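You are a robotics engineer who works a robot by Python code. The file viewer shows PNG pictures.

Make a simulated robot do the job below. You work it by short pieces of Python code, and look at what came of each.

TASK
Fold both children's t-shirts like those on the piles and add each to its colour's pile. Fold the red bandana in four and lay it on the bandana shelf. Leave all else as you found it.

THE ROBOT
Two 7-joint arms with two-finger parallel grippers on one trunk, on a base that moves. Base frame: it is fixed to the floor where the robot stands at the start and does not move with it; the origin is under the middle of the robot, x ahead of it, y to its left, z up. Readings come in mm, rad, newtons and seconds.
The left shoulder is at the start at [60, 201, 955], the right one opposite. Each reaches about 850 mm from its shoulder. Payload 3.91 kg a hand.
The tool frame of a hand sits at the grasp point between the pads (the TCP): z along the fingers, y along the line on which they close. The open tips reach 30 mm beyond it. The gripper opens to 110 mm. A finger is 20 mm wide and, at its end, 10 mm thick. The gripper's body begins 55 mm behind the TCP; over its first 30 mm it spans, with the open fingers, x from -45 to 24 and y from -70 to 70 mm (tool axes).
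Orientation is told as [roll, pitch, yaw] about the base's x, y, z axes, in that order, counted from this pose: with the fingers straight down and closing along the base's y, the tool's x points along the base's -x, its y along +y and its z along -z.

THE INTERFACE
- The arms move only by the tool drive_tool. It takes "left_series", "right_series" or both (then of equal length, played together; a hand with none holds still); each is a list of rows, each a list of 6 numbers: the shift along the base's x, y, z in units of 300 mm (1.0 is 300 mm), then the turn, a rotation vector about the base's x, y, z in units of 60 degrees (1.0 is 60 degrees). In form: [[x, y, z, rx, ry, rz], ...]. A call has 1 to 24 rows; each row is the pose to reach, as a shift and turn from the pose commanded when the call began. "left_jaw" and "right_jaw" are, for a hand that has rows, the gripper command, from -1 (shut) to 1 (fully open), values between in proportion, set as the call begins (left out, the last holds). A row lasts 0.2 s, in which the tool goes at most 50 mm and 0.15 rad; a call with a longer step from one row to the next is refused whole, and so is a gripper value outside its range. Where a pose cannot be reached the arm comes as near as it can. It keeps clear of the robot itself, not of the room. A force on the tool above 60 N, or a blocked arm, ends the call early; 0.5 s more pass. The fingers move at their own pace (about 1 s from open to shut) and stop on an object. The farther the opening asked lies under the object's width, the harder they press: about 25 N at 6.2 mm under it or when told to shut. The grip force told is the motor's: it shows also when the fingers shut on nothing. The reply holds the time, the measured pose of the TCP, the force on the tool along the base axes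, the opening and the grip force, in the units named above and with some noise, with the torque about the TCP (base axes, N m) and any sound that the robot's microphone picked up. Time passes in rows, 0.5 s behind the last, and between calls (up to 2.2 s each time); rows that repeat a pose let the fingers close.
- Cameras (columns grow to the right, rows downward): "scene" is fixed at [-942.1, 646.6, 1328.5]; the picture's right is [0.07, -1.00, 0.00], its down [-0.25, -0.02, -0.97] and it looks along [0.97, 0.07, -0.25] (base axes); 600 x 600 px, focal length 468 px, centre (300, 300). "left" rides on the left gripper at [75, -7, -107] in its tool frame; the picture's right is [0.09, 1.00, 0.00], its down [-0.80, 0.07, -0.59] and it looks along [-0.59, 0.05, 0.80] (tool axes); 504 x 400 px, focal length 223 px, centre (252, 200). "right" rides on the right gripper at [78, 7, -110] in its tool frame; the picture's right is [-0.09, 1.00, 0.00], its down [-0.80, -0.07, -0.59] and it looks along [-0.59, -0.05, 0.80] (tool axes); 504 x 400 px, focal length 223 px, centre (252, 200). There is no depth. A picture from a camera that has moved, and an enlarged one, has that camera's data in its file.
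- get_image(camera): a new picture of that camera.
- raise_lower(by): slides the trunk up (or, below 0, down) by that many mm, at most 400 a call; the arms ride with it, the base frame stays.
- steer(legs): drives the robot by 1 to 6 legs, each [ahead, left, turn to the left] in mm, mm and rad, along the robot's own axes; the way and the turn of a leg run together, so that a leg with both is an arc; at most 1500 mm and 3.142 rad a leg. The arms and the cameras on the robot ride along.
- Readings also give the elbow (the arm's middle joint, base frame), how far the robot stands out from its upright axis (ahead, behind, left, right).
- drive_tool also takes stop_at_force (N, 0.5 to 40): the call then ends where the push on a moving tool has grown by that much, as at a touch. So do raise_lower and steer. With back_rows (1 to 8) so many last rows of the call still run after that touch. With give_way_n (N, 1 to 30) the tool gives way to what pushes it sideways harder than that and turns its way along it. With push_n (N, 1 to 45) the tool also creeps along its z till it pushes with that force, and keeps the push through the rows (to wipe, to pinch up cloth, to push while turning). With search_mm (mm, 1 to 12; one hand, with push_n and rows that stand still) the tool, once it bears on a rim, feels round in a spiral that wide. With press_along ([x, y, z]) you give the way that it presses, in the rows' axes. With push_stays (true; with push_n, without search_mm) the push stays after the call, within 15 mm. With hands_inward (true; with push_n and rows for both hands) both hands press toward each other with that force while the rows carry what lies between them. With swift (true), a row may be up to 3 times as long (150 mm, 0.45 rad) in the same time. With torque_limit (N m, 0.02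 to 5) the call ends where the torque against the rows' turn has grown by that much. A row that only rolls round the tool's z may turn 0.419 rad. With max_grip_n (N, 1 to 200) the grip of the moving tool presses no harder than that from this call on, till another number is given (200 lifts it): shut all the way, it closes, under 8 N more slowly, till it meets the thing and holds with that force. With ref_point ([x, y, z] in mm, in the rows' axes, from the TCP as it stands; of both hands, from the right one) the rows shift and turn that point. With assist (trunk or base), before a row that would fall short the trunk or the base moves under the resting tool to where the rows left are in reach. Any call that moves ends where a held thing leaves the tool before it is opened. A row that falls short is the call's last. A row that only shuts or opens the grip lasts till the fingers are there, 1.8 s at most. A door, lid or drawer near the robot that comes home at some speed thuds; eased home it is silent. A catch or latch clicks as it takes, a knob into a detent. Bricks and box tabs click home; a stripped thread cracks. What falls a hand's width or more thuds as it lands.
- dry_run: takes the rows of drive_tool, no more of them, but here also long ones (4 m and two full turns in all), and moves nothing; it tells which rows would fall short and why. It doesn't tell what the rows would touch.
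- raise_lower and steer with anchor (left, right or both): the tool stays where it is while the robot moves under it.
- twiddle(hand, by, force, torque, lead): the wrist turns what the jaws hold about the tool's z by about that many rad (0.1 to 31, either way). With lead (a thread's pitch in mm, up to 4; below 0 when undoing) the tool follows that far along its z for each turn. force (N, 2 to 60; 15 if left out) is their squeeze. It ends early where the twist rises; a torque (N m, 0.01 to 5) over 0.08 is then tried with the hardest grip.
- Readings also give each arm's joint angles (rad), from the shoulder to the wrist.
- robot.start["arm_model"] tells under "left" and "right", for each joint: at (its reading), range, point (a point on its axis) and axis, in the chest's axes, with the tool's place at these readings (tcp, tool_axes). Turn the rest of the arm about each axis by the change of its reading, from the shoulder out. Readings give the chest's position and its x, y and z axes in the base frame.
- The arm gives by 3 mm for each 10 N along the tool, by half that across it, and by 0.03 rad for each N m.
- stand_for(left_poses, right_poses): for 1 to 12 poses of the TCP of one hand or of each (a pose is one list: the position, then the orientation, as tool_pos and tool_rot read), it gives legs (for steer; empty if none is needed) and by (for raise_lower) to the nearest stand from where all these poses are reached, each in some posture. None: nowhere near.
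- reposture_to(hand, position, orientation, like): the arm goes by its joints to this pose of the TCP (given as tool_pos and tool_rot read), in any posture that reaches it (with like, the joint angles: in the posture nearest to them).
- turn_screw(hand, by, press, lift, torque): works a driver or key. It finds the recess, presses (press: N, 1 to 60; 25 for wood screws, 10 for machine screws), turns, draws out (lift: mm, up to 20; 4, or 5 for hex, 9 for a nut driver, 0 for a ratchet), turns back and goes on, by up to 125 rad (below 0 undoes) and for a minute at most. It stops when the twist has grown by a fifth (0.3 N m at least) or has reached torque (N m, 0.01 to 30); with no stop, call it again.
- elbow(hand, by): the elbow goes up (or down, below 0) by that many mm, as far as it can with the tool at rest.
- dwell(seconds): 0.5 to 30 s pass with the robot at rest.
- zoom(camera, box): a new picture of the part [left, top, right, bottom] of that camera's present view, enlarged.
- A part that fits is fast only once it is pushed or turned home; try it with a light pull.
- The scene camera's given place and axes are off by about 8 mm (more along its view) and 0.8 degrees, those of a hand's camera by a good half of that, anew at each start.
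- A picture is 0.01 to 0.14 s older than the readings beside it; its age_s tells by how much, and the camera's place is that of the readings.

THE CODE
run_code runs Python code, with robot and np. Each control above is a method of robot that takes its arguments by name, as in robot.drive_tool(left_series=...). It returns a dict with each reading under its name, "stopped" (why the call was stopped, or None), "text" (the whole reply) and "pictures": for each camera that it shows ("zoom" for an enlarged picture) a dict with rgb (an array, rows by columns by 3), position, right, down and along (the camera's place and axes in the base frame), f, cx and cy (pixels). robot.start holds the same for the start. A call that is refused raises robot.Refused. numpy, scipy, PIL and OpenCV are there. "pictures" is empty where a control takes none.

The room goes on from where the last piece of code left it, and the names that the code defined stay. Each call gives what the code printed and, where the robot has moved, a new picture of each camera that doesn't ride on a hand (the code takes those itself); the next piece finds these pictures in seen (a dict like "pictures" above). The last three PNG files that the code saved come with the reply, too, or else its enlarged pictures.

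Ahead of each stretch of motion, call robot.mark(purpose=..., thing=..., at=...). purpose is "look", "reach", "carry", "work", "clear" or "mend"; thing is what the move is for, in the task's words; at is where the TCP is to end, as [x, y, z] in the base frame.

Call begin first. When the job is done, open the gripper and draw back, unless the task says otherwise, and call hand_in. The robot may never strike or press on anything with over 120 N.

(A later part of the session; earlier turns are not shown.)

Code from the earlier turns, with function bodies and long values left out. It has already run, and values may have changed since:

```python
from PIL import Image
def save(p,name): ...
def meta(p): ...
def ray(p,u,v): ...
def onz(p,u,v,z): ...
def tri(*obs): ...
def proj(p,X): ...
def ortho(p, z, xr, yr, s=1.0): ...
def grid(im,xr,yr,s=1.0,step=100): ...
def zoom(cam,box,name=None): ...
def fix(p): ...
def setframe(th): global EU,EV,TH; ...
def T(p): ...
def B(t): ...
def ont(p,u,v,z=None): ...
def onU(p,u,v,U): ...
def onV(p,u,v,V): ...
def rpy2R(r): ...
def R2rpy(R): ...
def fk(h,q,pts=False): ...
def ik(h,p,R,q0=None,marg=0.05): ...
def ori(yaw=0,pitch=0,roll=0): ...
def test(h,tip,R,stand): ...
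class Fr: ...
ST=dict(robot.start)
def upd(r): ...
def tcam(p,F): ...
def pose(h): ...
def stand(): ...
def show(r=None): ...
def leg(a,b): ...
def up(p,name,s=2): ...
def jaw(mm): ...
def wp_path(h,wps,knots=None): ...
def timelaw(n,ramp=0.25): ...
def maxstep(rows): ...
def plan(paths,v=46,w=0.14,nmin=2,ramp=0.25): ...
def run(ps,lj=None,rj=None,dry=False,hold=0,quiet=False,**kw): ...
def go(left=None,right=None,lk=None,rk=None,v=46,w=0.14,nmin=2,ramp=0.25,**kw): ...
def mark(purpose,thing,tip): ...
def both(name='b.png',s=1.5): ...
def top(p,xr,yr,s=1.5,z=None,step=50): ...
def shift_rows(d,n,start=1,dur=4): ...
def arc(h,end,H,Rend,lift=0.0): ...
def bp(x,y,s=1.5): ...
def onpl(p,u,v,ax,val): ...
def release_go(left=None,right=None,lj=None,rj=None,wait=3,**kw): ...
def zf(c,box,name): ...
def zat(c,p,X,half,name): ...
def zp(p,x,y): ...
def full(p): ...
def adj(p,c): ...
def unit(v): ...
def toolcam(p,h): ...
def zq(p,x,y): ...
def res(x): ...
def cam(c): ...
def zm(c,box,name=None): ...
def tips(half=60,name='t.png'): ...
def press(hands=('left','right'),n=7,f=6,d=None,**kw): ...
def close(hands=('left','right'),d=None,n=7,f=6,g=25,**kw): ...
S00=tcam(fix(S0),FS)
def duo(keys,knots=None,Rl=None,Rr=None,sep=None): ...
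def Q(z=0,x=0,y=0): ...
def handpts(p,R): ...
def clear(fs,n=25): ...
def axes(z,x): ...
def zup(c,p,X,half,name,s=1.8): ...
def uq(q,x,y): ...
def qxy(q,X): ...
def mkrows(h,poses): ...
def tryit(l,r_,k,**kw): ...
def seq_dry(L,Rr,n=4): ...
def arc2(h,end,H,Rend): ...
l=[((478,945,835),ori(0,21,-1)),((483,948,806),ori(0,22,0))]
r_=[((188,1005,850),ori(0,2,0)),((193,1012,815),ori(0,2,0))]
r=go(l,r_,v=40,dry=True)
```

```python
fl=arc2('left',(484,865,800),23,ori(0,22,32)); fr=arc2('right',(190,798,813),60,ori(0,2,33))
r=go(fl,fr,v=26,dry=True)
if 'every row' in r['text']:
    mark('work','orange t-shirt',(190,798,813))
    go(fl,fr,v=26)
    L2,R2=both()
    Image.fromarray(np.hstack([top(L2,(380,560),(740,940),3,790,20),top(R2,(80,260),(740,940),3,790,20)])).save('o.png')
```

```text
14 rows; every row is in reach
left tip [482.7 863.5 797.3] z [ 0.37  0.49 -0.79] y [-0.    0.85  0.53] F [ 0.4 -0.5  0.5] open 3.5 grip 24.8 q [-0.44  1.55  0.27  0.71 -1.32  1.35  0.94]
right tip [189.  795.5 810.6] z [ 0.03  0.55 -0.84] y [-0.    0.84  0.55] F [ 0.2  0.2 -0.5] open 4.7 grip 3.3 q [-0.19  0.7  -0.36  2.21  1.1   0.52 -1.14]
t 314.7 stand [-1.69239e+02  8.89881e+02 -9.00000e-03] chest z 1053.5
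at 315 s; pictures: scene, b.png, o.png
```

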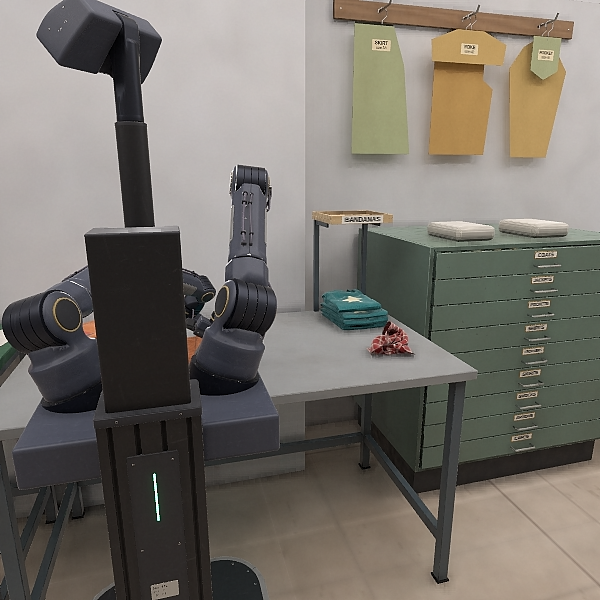

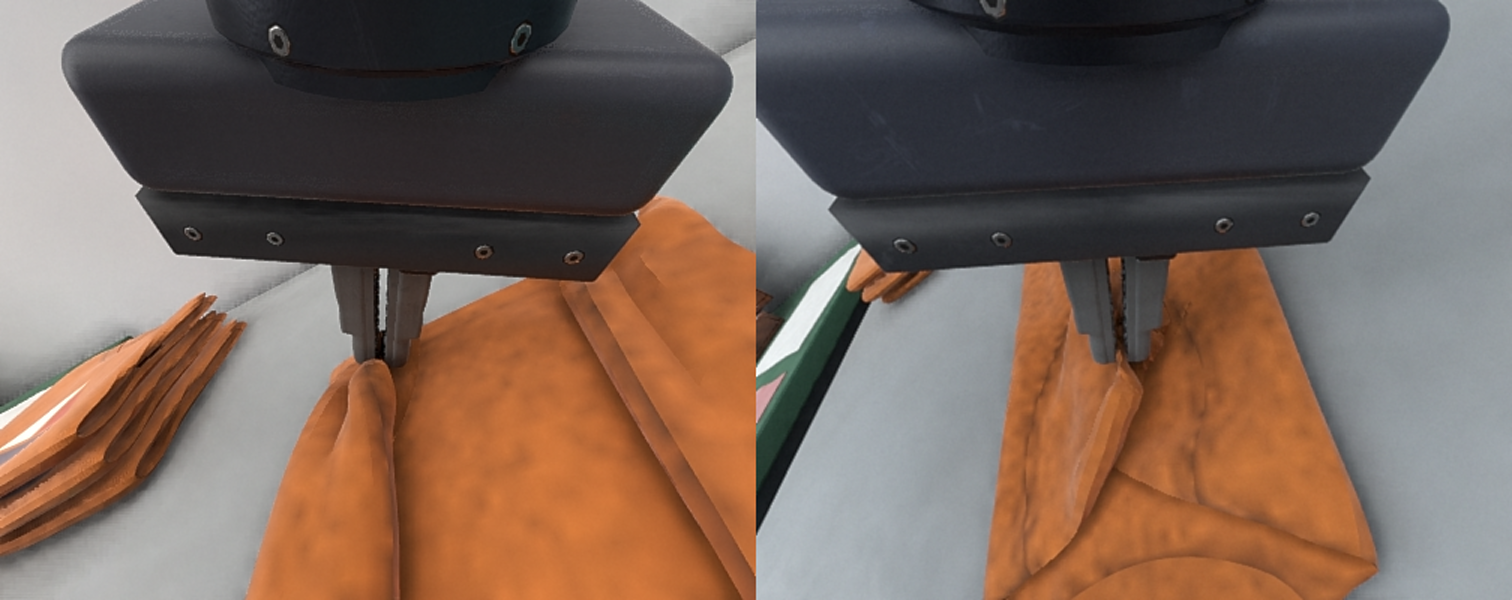

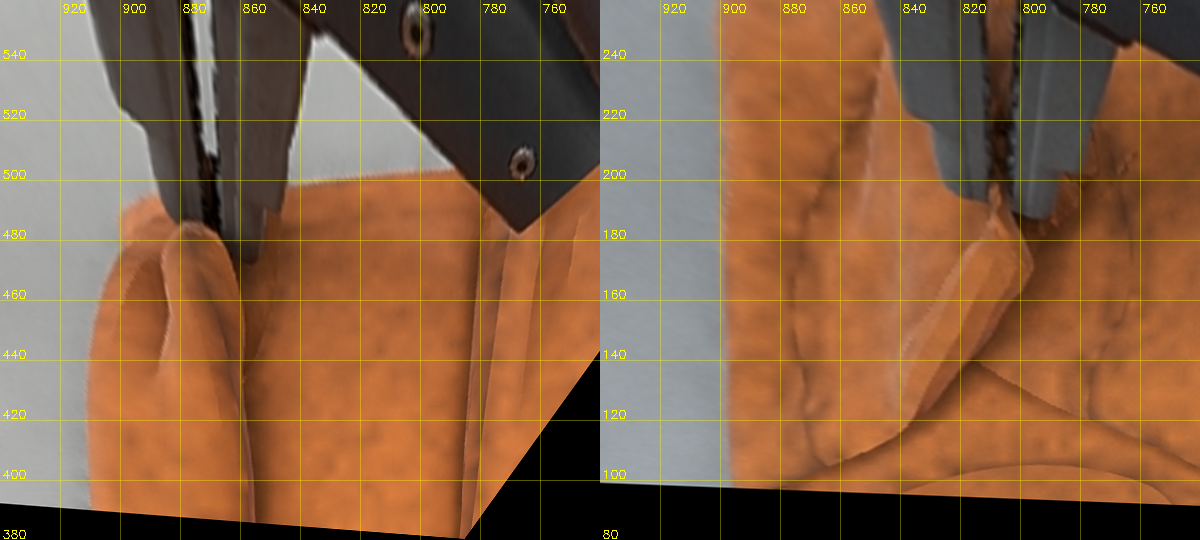

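```python
l=[((484,850,801),ori(0,22,31)),((482,828,822),ori(0,21,25)),((440,810,900),ori(0,18,0))]; r_=[((190,785,816),ori(0,2,32)),((190,762,836),ori(0,2,25)),((165,808,915),ori(0,3,0))]
r=release_go(l,r_,v=40,dry=True)
if 'every row' in r['text']:
    mark('clear','orange t-shirt',(165,808,915))
    release_go(l,r_,lj=18,rj=20,v=40,wait=2)
    L2,R2=both()
    Image.fromarray(np.hstack([top(L2,(280,580),(680,960),2,790),top(R2,(50,350),(680,960),2,790)])).save('o.png')
```

```text
9 rows; every row is in reach
left tip [440.1 811.  900.4] z [ 0.31  0.   -0.95] y [-0.  1.  0.] F [ 0.3 -1.   0.1] open 18.3 grip 0.0 q [-0.28  1.17  0.56  1.1  -1.12  1.13  1.06]
right tip [165.4 808.5 916. ] z [ 0.06 -0.01 -1.  ] y [ 0.    1.   -0.01] F [-0.2  0.2 -0.5] open 20.7 grip 0.0 q [-1.41  0.7  -1.12  2.18  0.4   0.74  0.05]
t 321.7 stand [-1.69272e+02  8.89787e+02 -1.10000e-02] chest z 1053.5
at 322 s; pictures: scene, b.png, o.png
```

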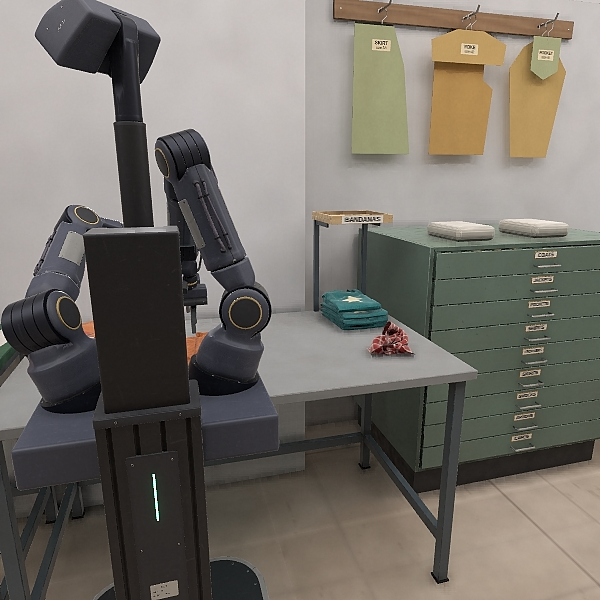

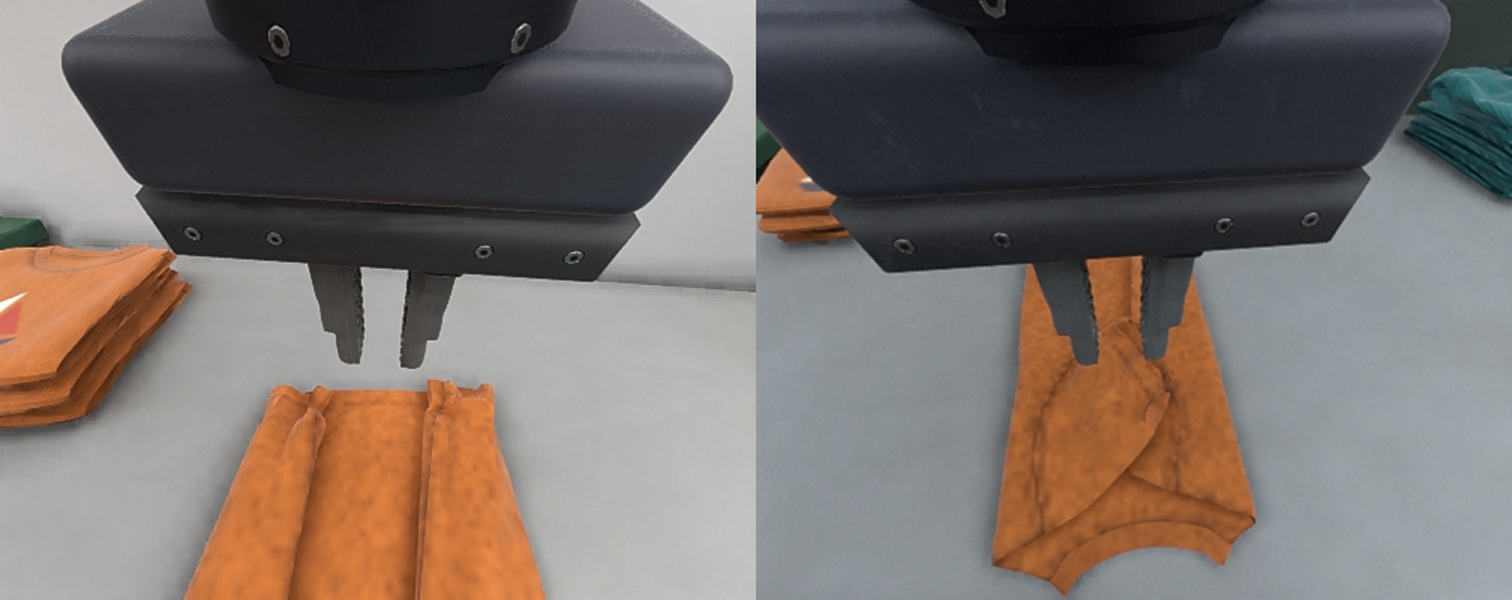

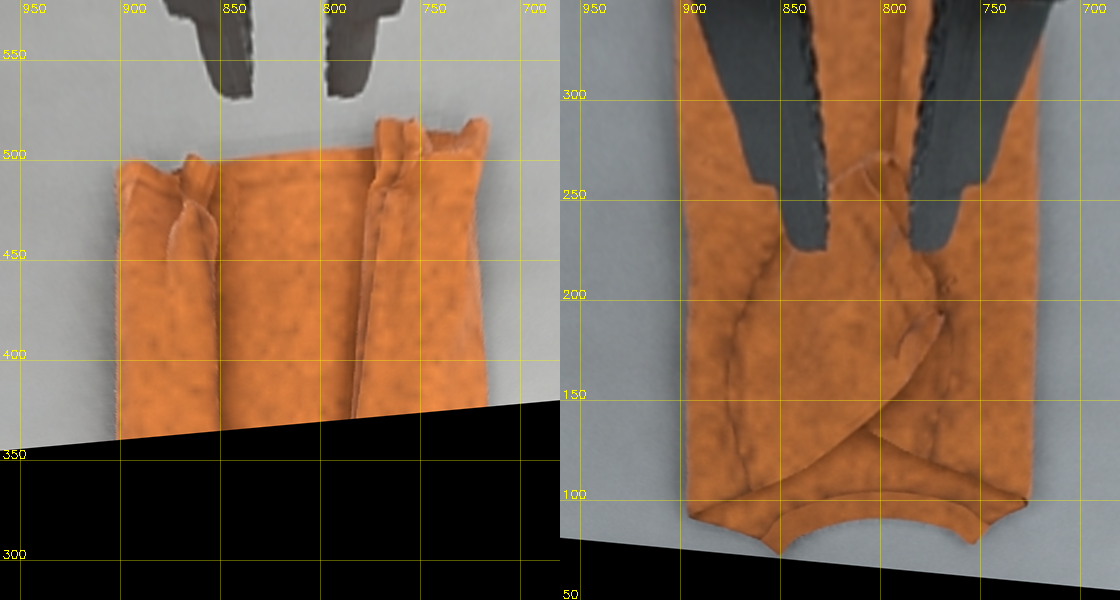

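```python
mark('work','orange t-shirt',(450,812,790))
go([((452,812,795),ori(0,18,0))],[((208,806,797),ori(0,2,0))],lj=108,rj=46,v=30,quiet=True)
press(n=8,f=7)
```

```text
left tip [452.3 811.7 788. ] z [ 0.31  0.01 -0.95] y [-0.    1.    0.01] F [-0.3 -1.1  6.4] open 108.0 grip 0.1 q [-0.25  1.36  0.47  1.06 -1.21  0.96  1.11]
right tip [208.  806.  787.4] z [ 0.03  0.   -1.  ] y [0. 1. 0.] F [-0.1  0.8  8.6] open 45.2 grip 0.2 q [-0.89  0.97 -0.69  2.08  0.61  0.4  -0.18]
t 326.0 stand [-1.69239e+02  8.89881e+02 -9.00000e-03] chest z 1052.7
at 326 s; pictures: scene
```

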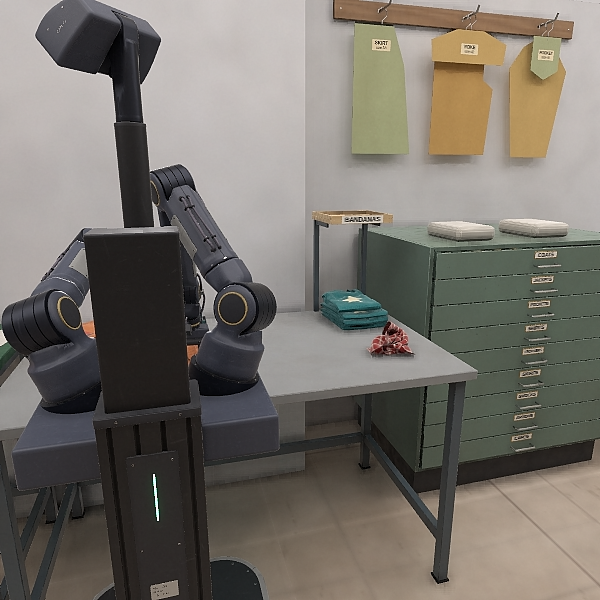

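```python
PLo=ori(-90,-2,-8);PRo=ori(90,-2,8)
l=[((445,822,830),ori(-5,17,0)),((290,935,890),ori(-50,8,-8)),((130,895,850),ori(-86,-1,-8)),((118,881,812),PLo)]
r_=[((204,798,828),ori(5,2,0)),((160,720,880),ori(50,0,8)),((130,732,850),ori(86,-1,8)),((126,741,812),PRo)]
k=[.1,.52,.88,1]
r=go(l,r_,lk=k,rk=k,dry=True)
if 'every row' in r['text']:
    mark('reach','orange t-shirt',(118,881,785))
    go(l,r_,lk=k,rk=k,lj=34,rj=34)
    L2,R2=both()
    Image.fromarray(np.hstack([top(L2,(60,180),(820,940),4,786,20),top(R2,(60,180),(680,800),4,786,20)])).save('o.png')
```

```text
17 rows; every row is in reach
left tip [117.9 880.4 809.2] z [-0.04 -0.13 -0.99] y [ 1.   -0.   -0.04] F [ 0.2 -0.6  0.2] open 33.5 grip 0.0 q [ 0.04  1.    0.76  2.21 -1.32  0.83  0.2 ]
right tip [126.1 740.6 810. ] z [-0.04  0.14 -0.99] y [-1.   -0.01  0.04] F [ 0.1  0.2 -0.2] open 35.5 grip 0.1 q [-0.42  0.59 -0.41  2.38  0.04  0.27 -1.55]
t 329.8 stand [-1.69239e+02  8.89881e+02 -9.00000e-03] chest z 1052.9
at 330 s; pictures: scene, b.png, o.png
```

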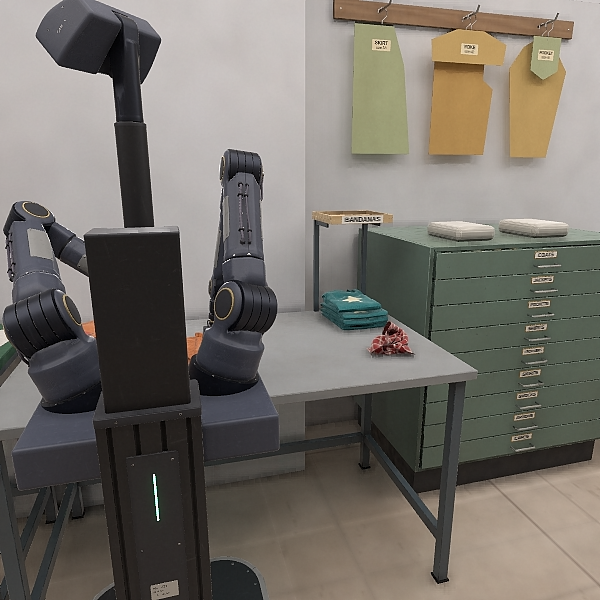

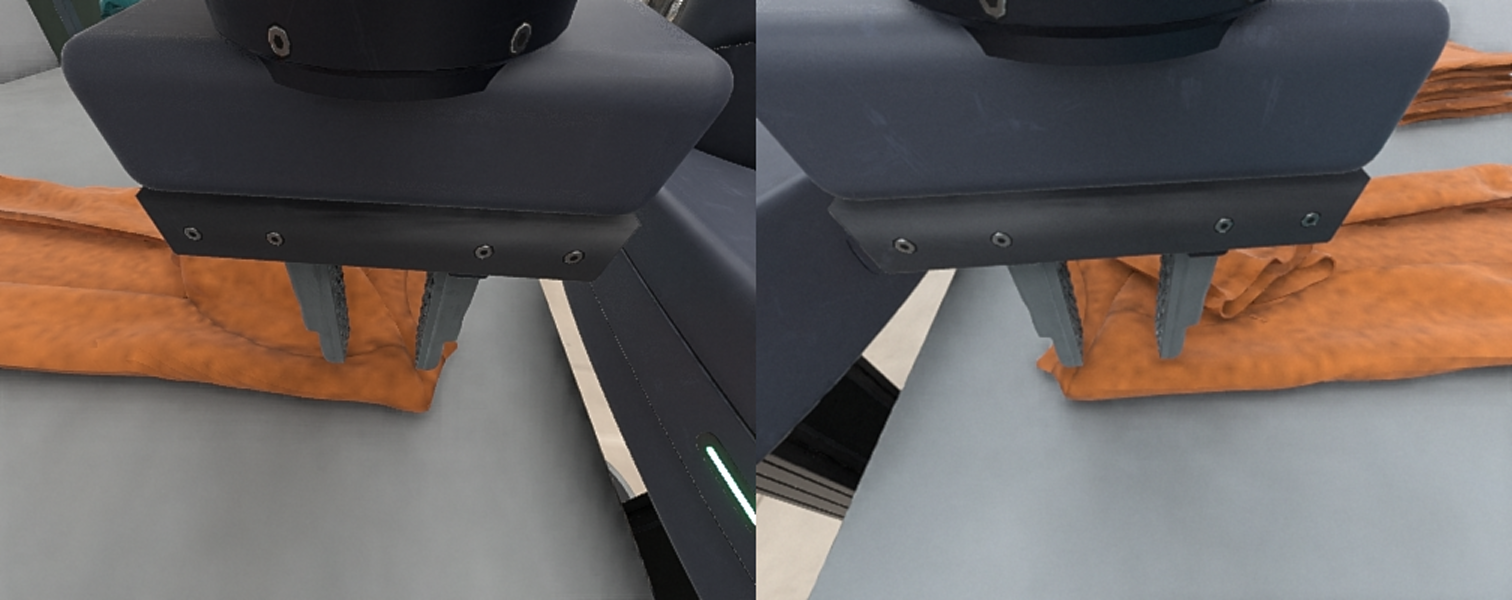

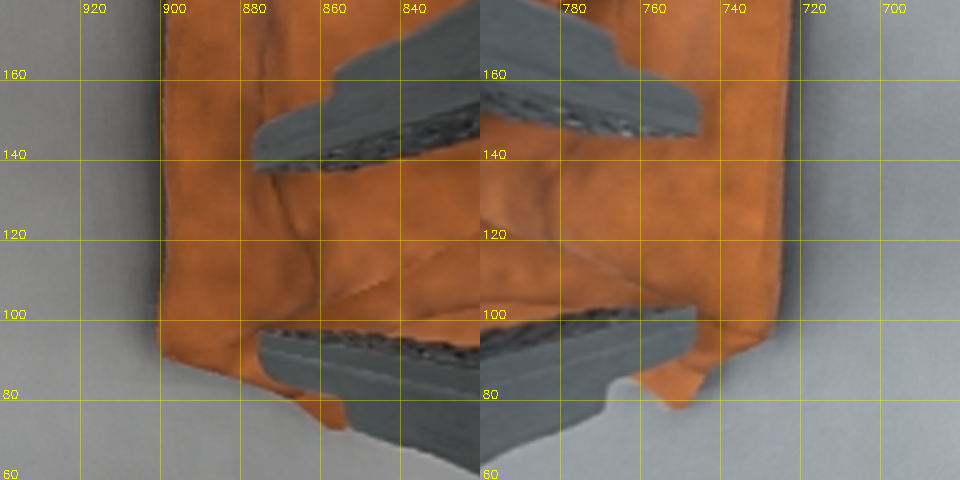

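```python
PLo=ori(-90,1,-8);PRo=ori(90,1,8)
go([((120,882,789),PLo)],[((127,740,789),PRo)],v=16,quiet=True)
press(n=7,f=7)
mark('work','orange t-shirt',(128,882,785))
close(d={'left':[9,0,0],'right':[9,0,0]},f=7,g=40)
tips(80);
```

```text
left tip [119.9 882.5 785.5] z [ 0.02 -0.14 -0.99] y [ 1.   -0.01  0.02] F [ 0.6 -0.6  5.8] open 33.5 grip 0.1 q [-0.    1.04  0.67  2.24 -1.51  0.76  0.35]
right tip [127.7 740.2 784.8] z [ 0.02  0.14 -0.99] y [-1.    0.   -0.02] F [ 0.1 -0.5  7.8] open 33.1 grip 0.0 q [-0.34  0.68 -0.35  2.41  0.05  0.08 -1.56]
t 333.9 stand [-1.69239e+02  8.89881e+02 -9.00000e-03] chest z 1053.0
left tip [127.6 882.1 785.7] z [ 0.02 -0.14 -0.99] y [ 1.   -0.    0.02] F [-1.1 -0.6  4.5] open 5.9 grip 3.6 q [ 0.    1.04  0.67  2.22 -1.49  0.76  0.31]
right tip [135.3 739.9 784.8] z [ 0.01  0.14 -0.99] y [-1.    0.   -0.01] F [-1.8  0.2  8. ] open 4.3 grip 25.2 q [-0.33  0.68 -0.35  2.38  0.04  0.11 -1.56]
t 340.5 stand [-1.69239e+02  8.89881e+02 -9.00000e-03] chest z 1052.9
at 340 s; pictures: scene, t.png
```

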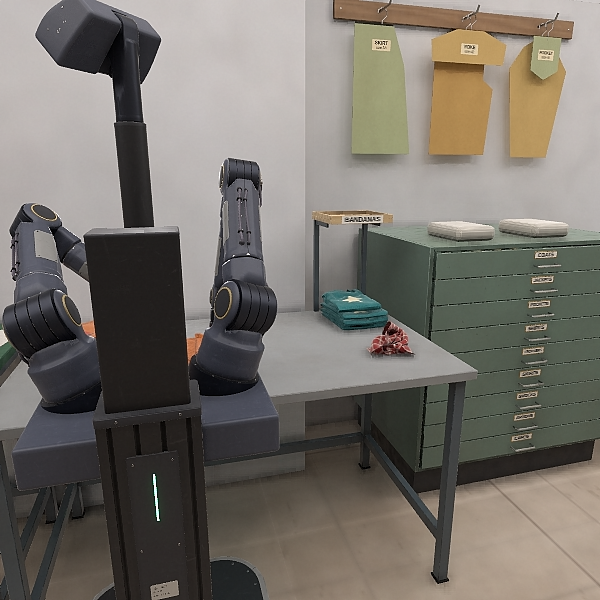

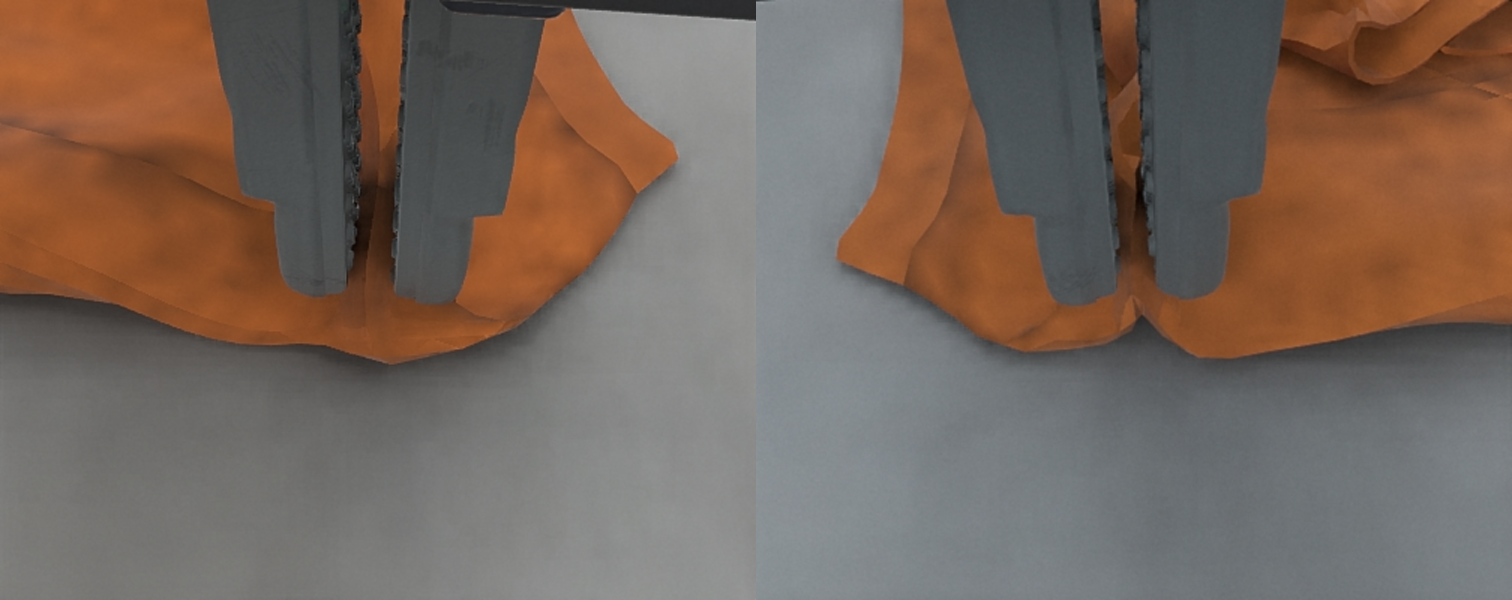

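```python
print('wall foot',onz(S00,150,494,0).round(),onz(S00,300,471,0).round())
print('left leg',onpl(S00,3,440,0,20),onpl(S00,28,590,0,20),onpl(S00,28,590,0,55),'back leg foot',onz(S00,78,517,0).round())
def pair(c,yaw,pitch,sep=146,lean=8):
    Z=Q(yaw); c=np.array(c,float)
    return (c+Z@np.array([0,sep/2,0]),Z@Q(0,0,-pitch)@Q(0,-lean)@ori(-90)),(c+Z@np.array([0,-sep/2,0]),Z@Q(0,0,-pitch)@Q(0,lean)@ori(90))
def pairs(keys):
    P=[pair(*k) for k in keys]; return [p[0] for p in P],[p[1] for p in P]
l,r_=pairs([((225,811,890),0,0),((335,811,1040),0,6),((372,811,1150),0,12)])
r=go(l,r_,v=36,dry=True)
if 'every row' in r['text']:
    mark('carry','orange t-shirt',l[-1][0])
    go(l,r_,v=36,max_grip_n=200)
    L2,R2=both()
```

```text
wall foot [ 771. 1001.    0.] [753. 333.   0.]
left leg [  20.  1241.1  743.5] [  20.  1245.7  320.4] [  55.  1258.6  288.5] back leg foot [ 701. 1276.    0.]
16 rows; every row is in reach
left tip [ 373.1  883.9 1148. ] z [ 0.2  -0.14 -0.97] y [0.98 0.   0.2 ] F [ 0.4 -1.1 -0.1] open 3.9 grip 25.5 q [-0.11  0.79  1.    1.04 -0.93  1.62 -0.71]
right tip [ 373.   737.7 1147.4] z [ 0.2   0.14 -0.97] y [-0.98  0.   -0.21] F [-0.1  0.7 -0.6] open 4.3 grip 24.7 q [-0.56  0.44 -0.43  1.19 -0.06  1.37 -1.44]
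t 344.2 stand [-1.69239e+02  8.89881e+02 -9.00000e-03] chest z 1053.3
at 345 s; pictures: scene, b.png
```

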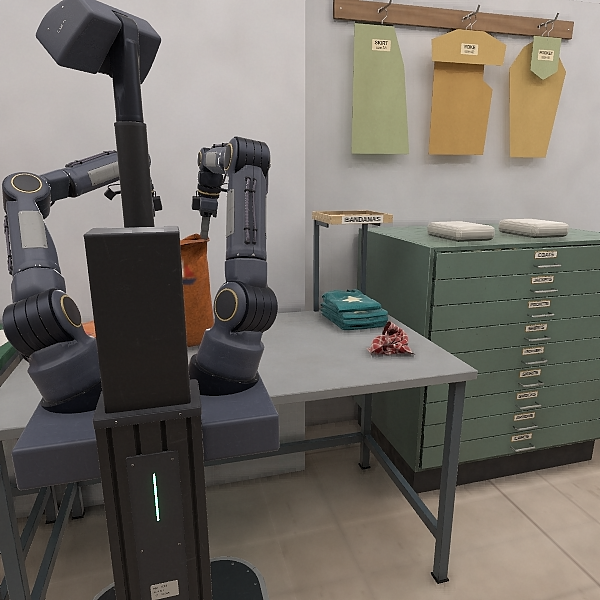

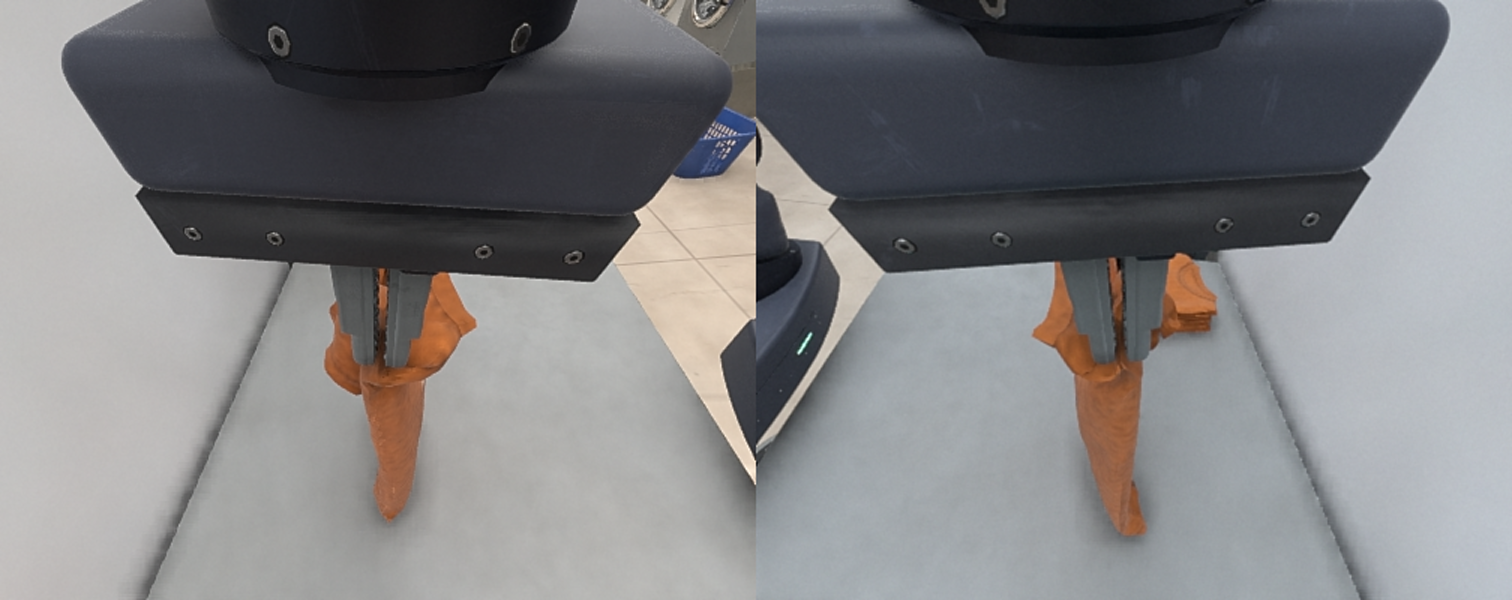

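```python
for z in (150,200,250,300,350):
    a=onz(S00,213,592,z);b=onz(S00,394,599,z);c=onz(S00,263,572,z);d=onz(S00,452,599,z);e=onz(S00,300,529,z)
    print(z,'t6 left',(a[:2]-[-166,569]).round(),'right',(b[:2]-[-166,569]).round(),'| t96 left',(c[:2]-[-129,418]).round(),'right',(d[:2]-[-129,418]).round(),'front',(e[:2]-[-129,418]).round())
print(ST['stands out'])
zm('scene',[0,420,300,600],'z1.png');
```

```text
150 t6 left [219. 222.] right [  54. -278.] | t96 left [213. 218.] right [ -28. -288.] front [357.  60.]
200 t6 left [170. 224.] right [  13. -255.] | t96 left [163. 226.] right [ -68. -258.] front [301.  75.]
250 t6 left [122. 226.] right [ -29. -232.] | t96 left [113. 235.] right [-107. -228.] front [245.  90.]
300 t6 left [ 74. 228.] right [ -70. -209.] | t96 left [ 64. 244.] right [-146. -198.] front [190. 106.]
350 t6 left [ 25. 230.] right [-111. -185.] | t96 left [ 14. 252.] right [-186. -168.] front [134. 121.]
[580.0, 290.0, 340.0, 300.0]
at 345 s; pictures: z1.png
```

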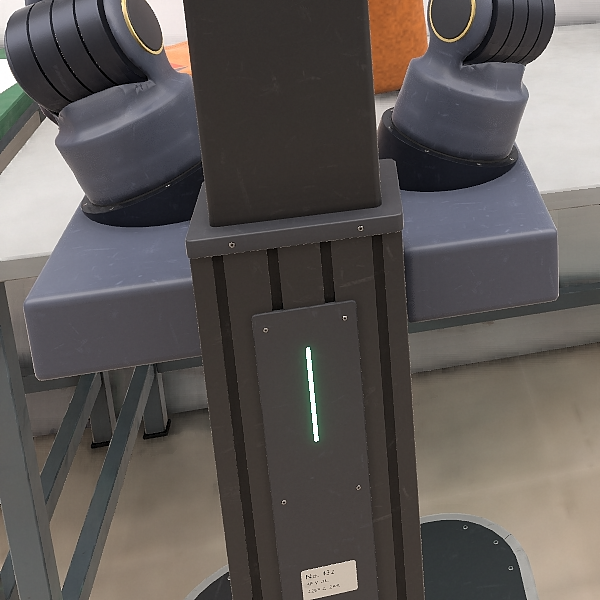

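```python
mark('carry','orange t-shirt',(612,954,1233))
r=upd(robot.raise_lower(by=85)); show(r)
r=upd(robot.steer(legs=[leg(stand(),(66,962,0))])); show(r)
L2,R2=both()
```

```text
left tip [ 374.2  884.2 1232.2] z [ 0.2  -0.15 -0.97] y [0.98 0.   0.2 ] F [ 0.3 -1.4 -0.1] open 3.9 grip 24.6 q [-0.1   0.8   1.01  1.04 -0.94  1.63 -0.71]
right tip [ 373.8  737.7 1231.9] z [ 0.2   0.14 -0.97] y [-0.98  0.   -0.21] F [ 0.1  0.2 -0.4] open 4.3 grip 24.8 q [-0.58  0.45 -0.46  1.19 -0.04  1.37 -1.44]
t 346.7 stand [-1.69239e+02  8.89881e+02 -9.00000e-03] chest z 1138.6
left tip [ 604.6  962.8 1232.5] z [ 0.2  -0.14 -0.97] y [0.98 0.01 0.2 ] F [ 0.4 -1.3 -0.2] open 3.9 grip 24.8 q [-0.1   0.8   1.01  1.04 -0.94  1.63 -0.71]
right tip [ 605.2  816.6 1232.1] z [ 0.21  0.14 -0.97] y [-0.98 -0.01 -0.21] F [-0.2  0.7 -0.7] open 4.3 grip 25.0 q [-0.58  0.44 -0.46  1.2  -0.05  1.36 -1.44]
t 349.1 stand [ 6.06130e+01  9.66453e+02 -2.00000e-03] chest z 1138.6
at 350 s; pictures: scene, b.png
```

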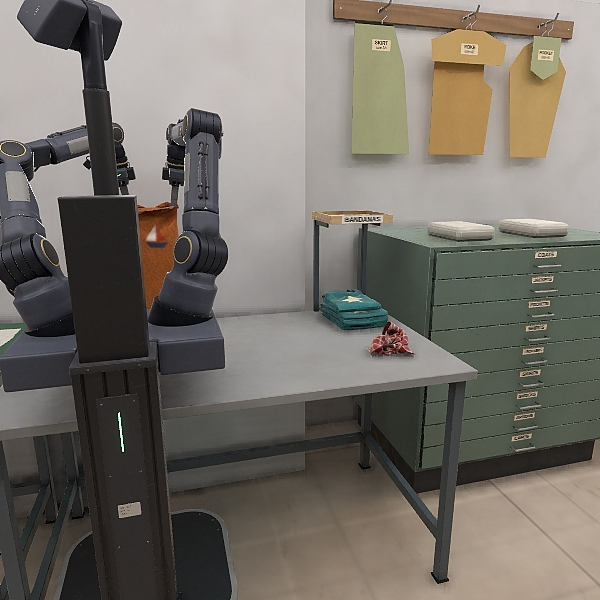

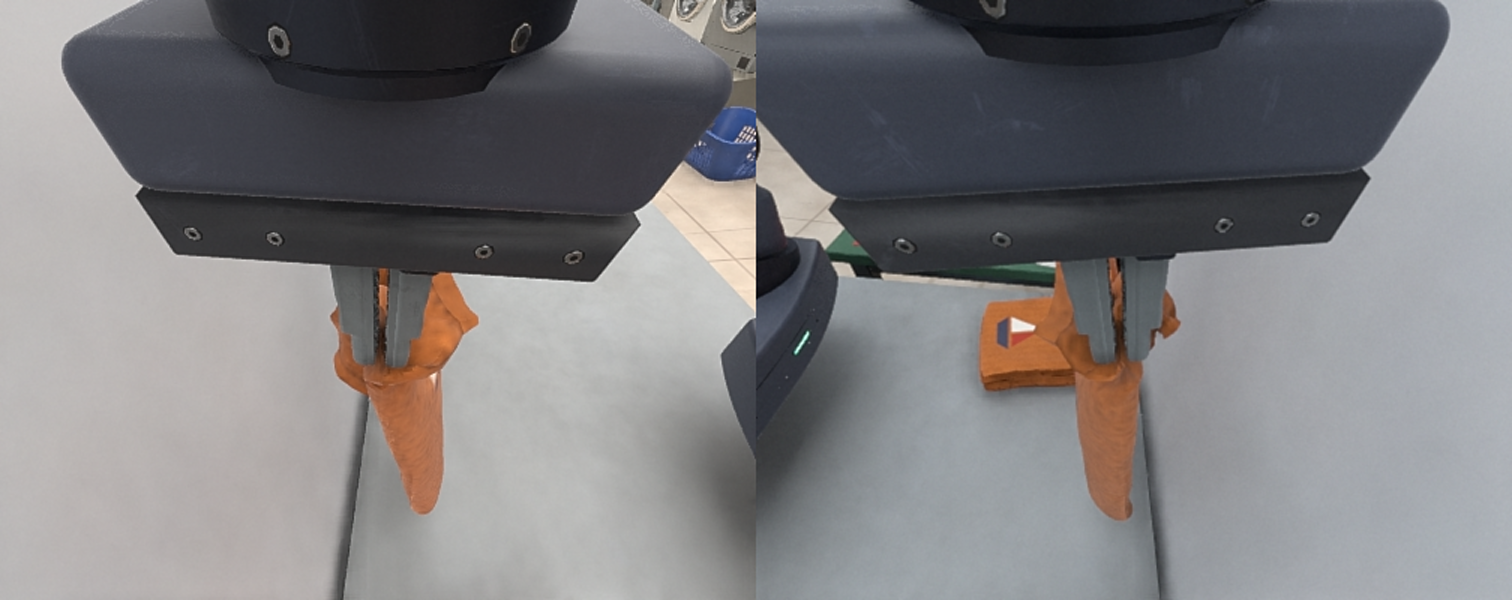

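```python
l,r_=pairs([((626,1151,1240),9,14)])
r=go(l,r_,v=30,ramp=.4,dry=True)
if 'every row' in r['text']:
    mark('carry','orange t-shirt',l[-1][0])
    go(l,r_,v=30,ramp=.4)
    L2,R2=both()
    q1=zat('left',L2,(560,1220,840),75,'z1.png'); q2=zat('right',R2,(560,1070,840),75,'z2.png')
```

```text
13 rows; every row is in reach
left tip [ 613.3 1222.8 1240.6] z [ 0.26 -0.1  -0.96] y [0.96 0.15 0.24] F [ 0.1 -1.1  0. ] open 3.9 grip 24.8 q [ 0.54  0.53  1.1   1.16 -0.8   1.57 -1.08]
right tip [ 636.4 1078.9 1241.3] z [ 0.21  0.18 -0.96] y [-0.96 -0.15 -0.24] F [-0.2  0.6 -0.6] open 4.3 grip 24.9 q [-0.75  0.98 -0.3   0.52 -0.01  1.57 -1.19]
t 356.1 stand [ 6.07410e+01  9.66514e+02 -2.00000e-03] chest z 1138.6
at 357 s; pictures: scene, b.png, z1.png, z2.png
```

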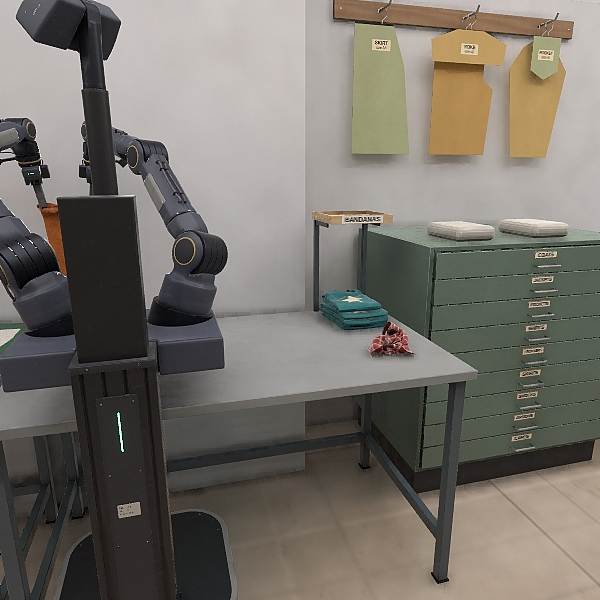

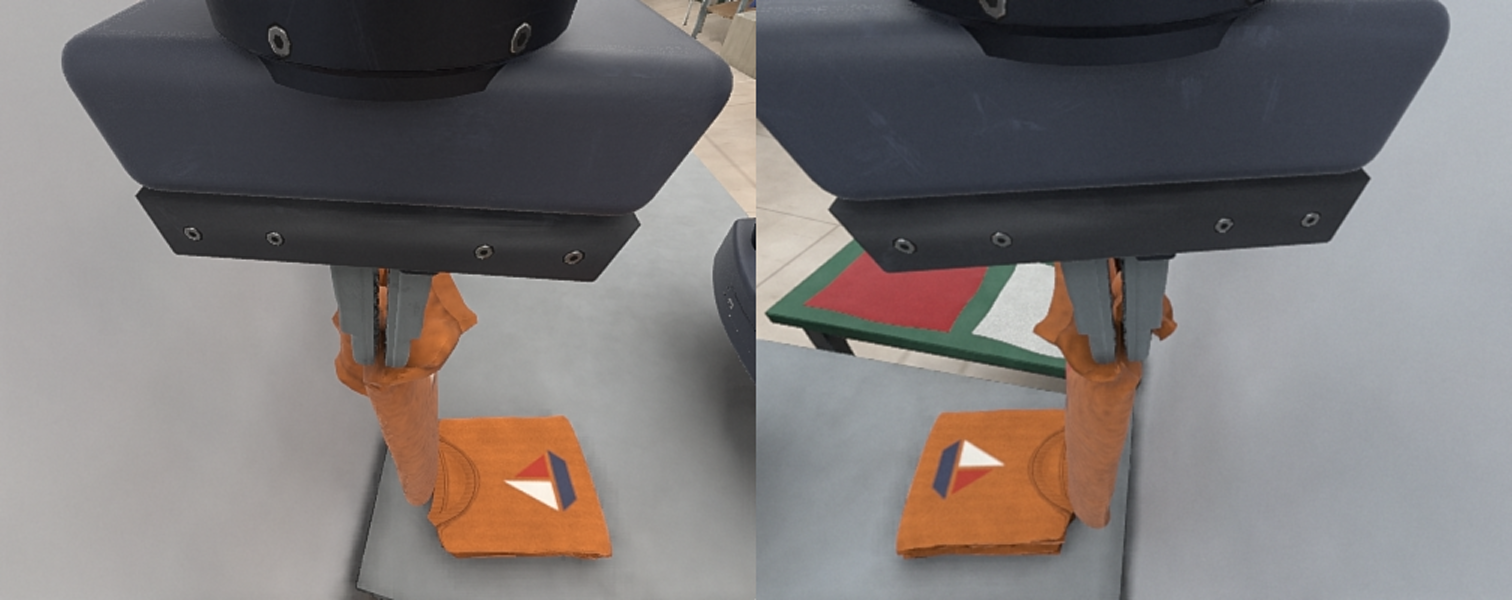

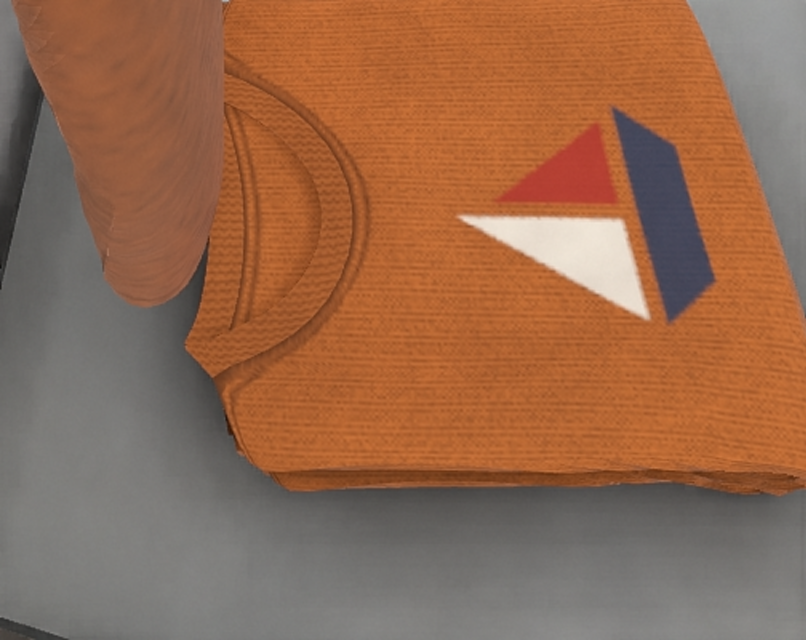

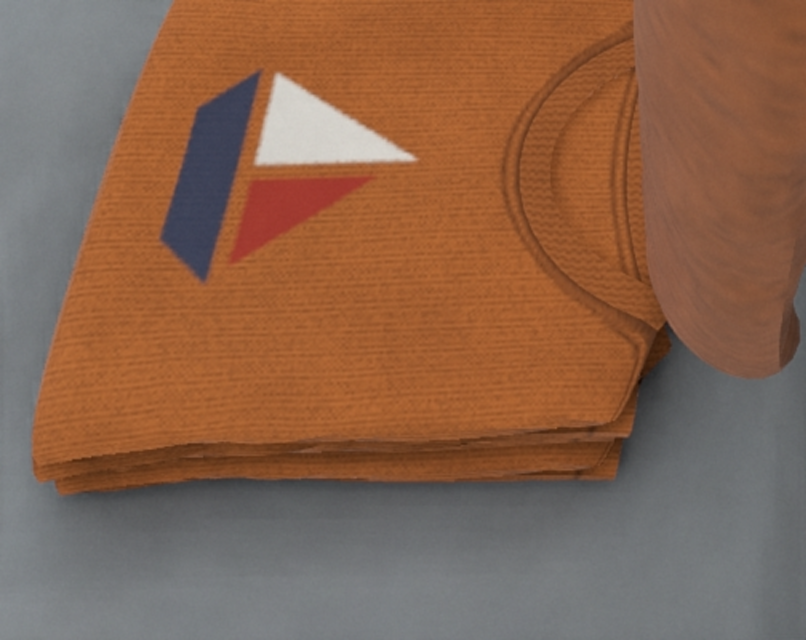

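```python
print('sail tip',tri(zp(q1,457,216),zp(q2,418,160)),'hull',tri(zp(q1,613,107),zp(q2,206,282)),'collar',tri(zp(q1,368,225),zp(q2,503,175)))
print('near L',tri((L2,*bp(611,552)),(R2,*bp(941,413))),'near R',tri((L2,*bp(566,418)),(R2,*bp(898,549))))
print('far L',onz(*zp(q1,270,470),836).round(),'tipL',onz(*zp(q1,186,346),838).round(),'far R',onz(*zp(q2,612,422),836).round())
L3=cam('left');R3=cam('right')
Image.fromarray(np.hstack([top(L3,(400,720),(1000,1280),2,875),top(R3,(400,720),(1000,1280),2,875)])).save('o.png')
```

```text
sail tip (array([ 540.1, 1147.6,  837.7]), [0.3, 0.3]) hull (array([ 480.9, 1096.4,  839. ]), [0.2, 0.2]) collar (array([ 573.2, 1151.9,  821.4]), [0.7, 0.7])
near L (array([ 425.2, 1205.6,  840.5]), [0.6, 0.6]) near R (array([ 451.3, 1041.7,  834.8]), [0.5, 0.5])
far L [ 604. 1243.  836.] tipL [ 638. 1212.  838.] far R [ 635. 1070.  836.]
at 357 s; pictures: o.png
```

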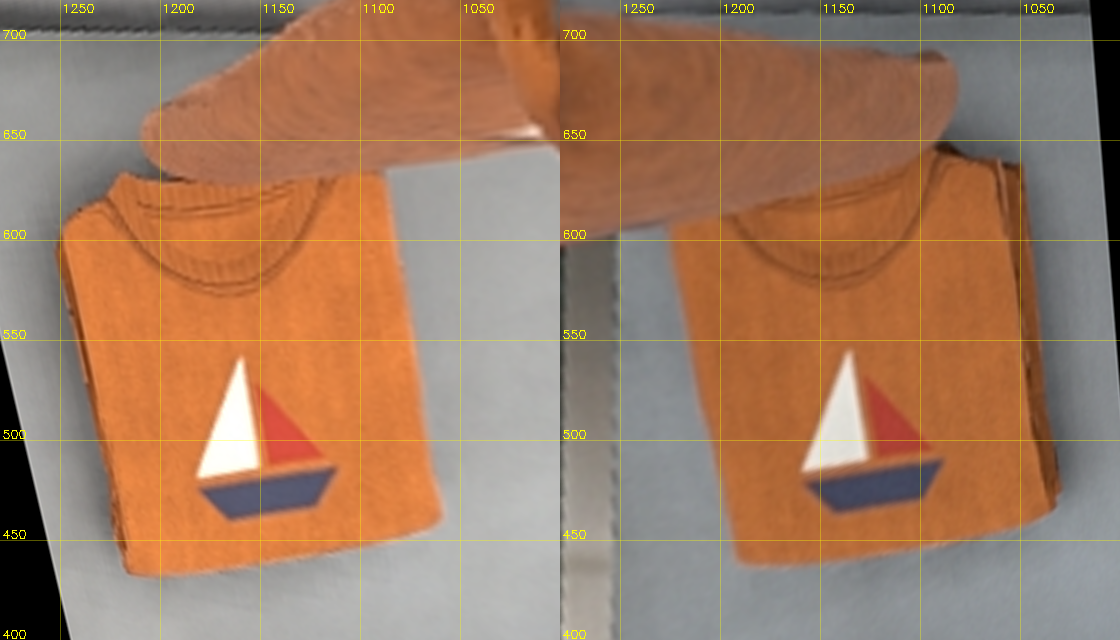

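```python
N=np.array([438,1124,0.]);A=np.array([np.cos(np.radians(10)),np.sin(np.radians(10)),0])
def S_(s,z,t=0): return N+A*s+np.array([-A[1],A[0],0])*t+[0,0,z]
l,r_=pairs([(S_(166,1203),10,14),(S_(85,1132),10,14),(S_(-8,1035),10,10)])
r=go(l,r_,v=18,dry=True)
if 'every row' in r['text']:
    mark('carry','orange t-shirt',l[-1][0])
    go(l,r_,v=18)
    L2,R2=both()
    Image.fromarray(np.hstack([top(L2,(380,700),(1000,1280),2,845),top(R2,(380,700),(1000,1280),2,845)])).save('o.png')
```

```text
20 rows; every row is in reach
left tip [ 417.4 1194.6 1035.1] z [ 0.2  -0.11 -0.97] y [0.97 0.17 0.18] F [ 0.2 -0.8  0. ] open 3.9 grip 25.6 q [ 1.29  0.1   1.32  2.25 -0.51  0.73 -1.07]
right tip [ 442.6 1050.5 1035.1] z [ 0.15  0.17 -0.97] y [-0.97 -0.17 -0.18] F [ 0.1  0.6 -0.6] open 4.3 grip 24.8 q [-1.04  0.65 -0.36  1.84 -0.03  0.7  -1.02]
t 361.3 stand [ 6.07410e+01  9.66514e+02 -2.00000e-03] chest z 1138.7
at 362 s; pictures: scene, b.png, o.png
```

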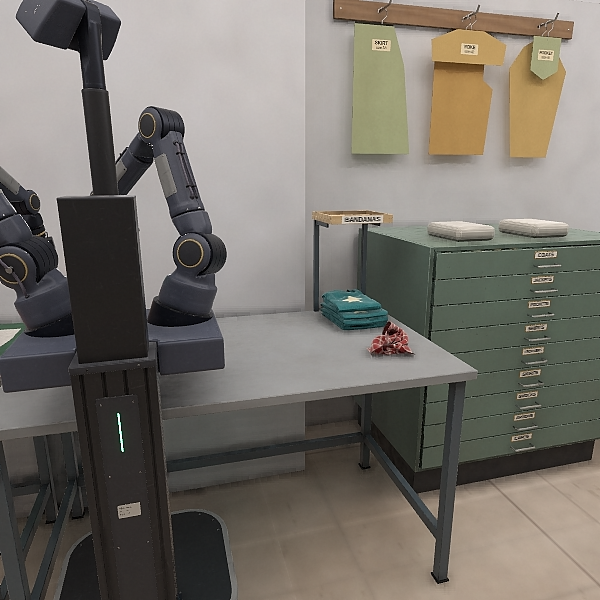

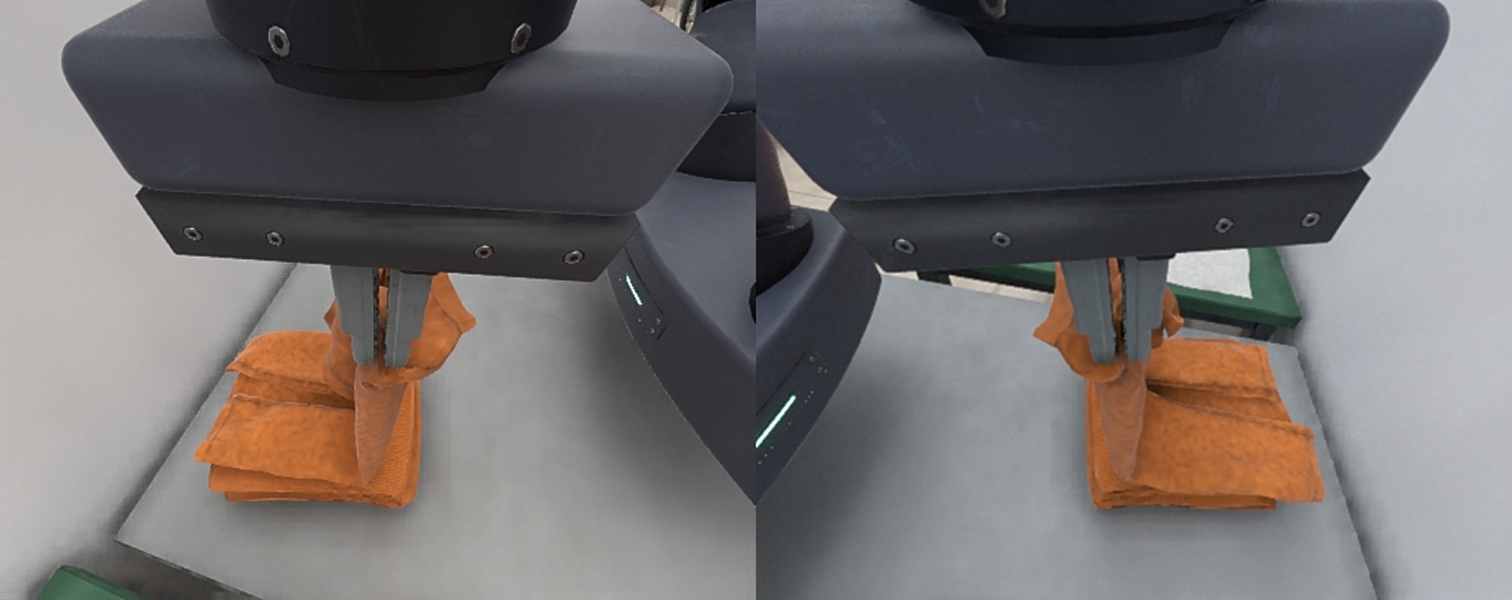

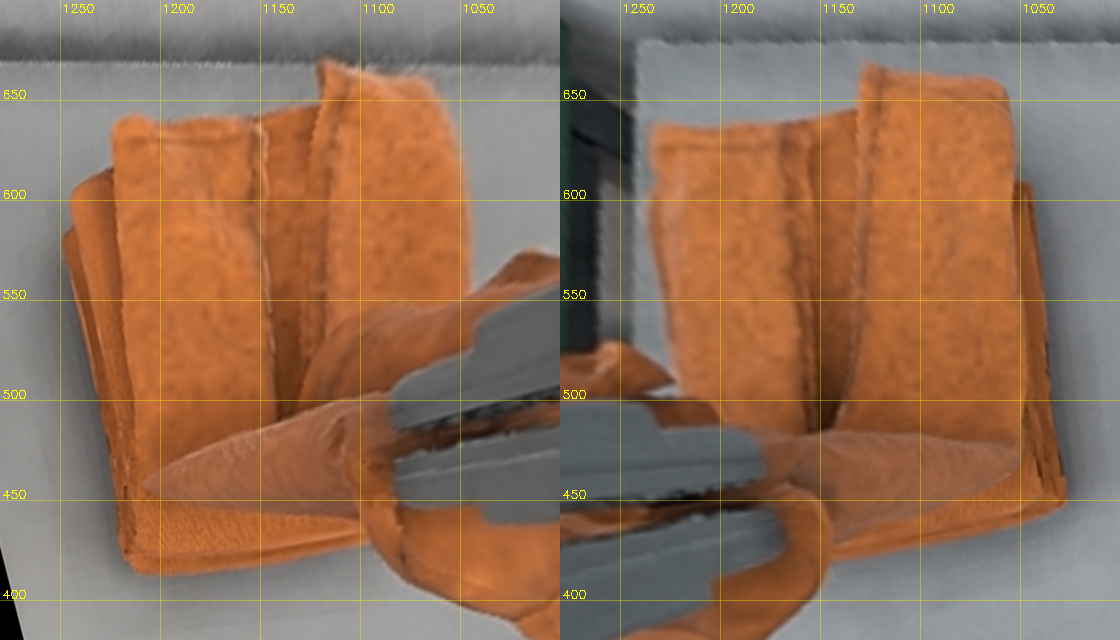

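```python
show()
both()
p=zm('scene',[100,250,300,450],'s.png')
```

```text
left tip [ 417.4 1194.6 1035.1] z [ 0.2  -0.11 -0.97] y [0.97 0.17 0.18] F [ 0.2 -0.8  0. ] open 3.9 grip 25.6 q [ 1.29  0.1   1.32  2.25 -0.51  0.73 -1.07]
right tip [ 442.6 1050.5 1035.1] z [ 0.15  0.17 -0.97] y [-0.97 -0.17 -0.18] F [ 0.1  0.6 -0.6] open 4.3 grip 24.8 q [-1.04  0.65 -0.36  1.84 -0.03  0.7  -1.02]
t 361.3 stand [ 6.07410e+01  9.66514e+02 -2.00000e-03] chest z 1138.7
at 362 s; pictures: b.png, s.png
```

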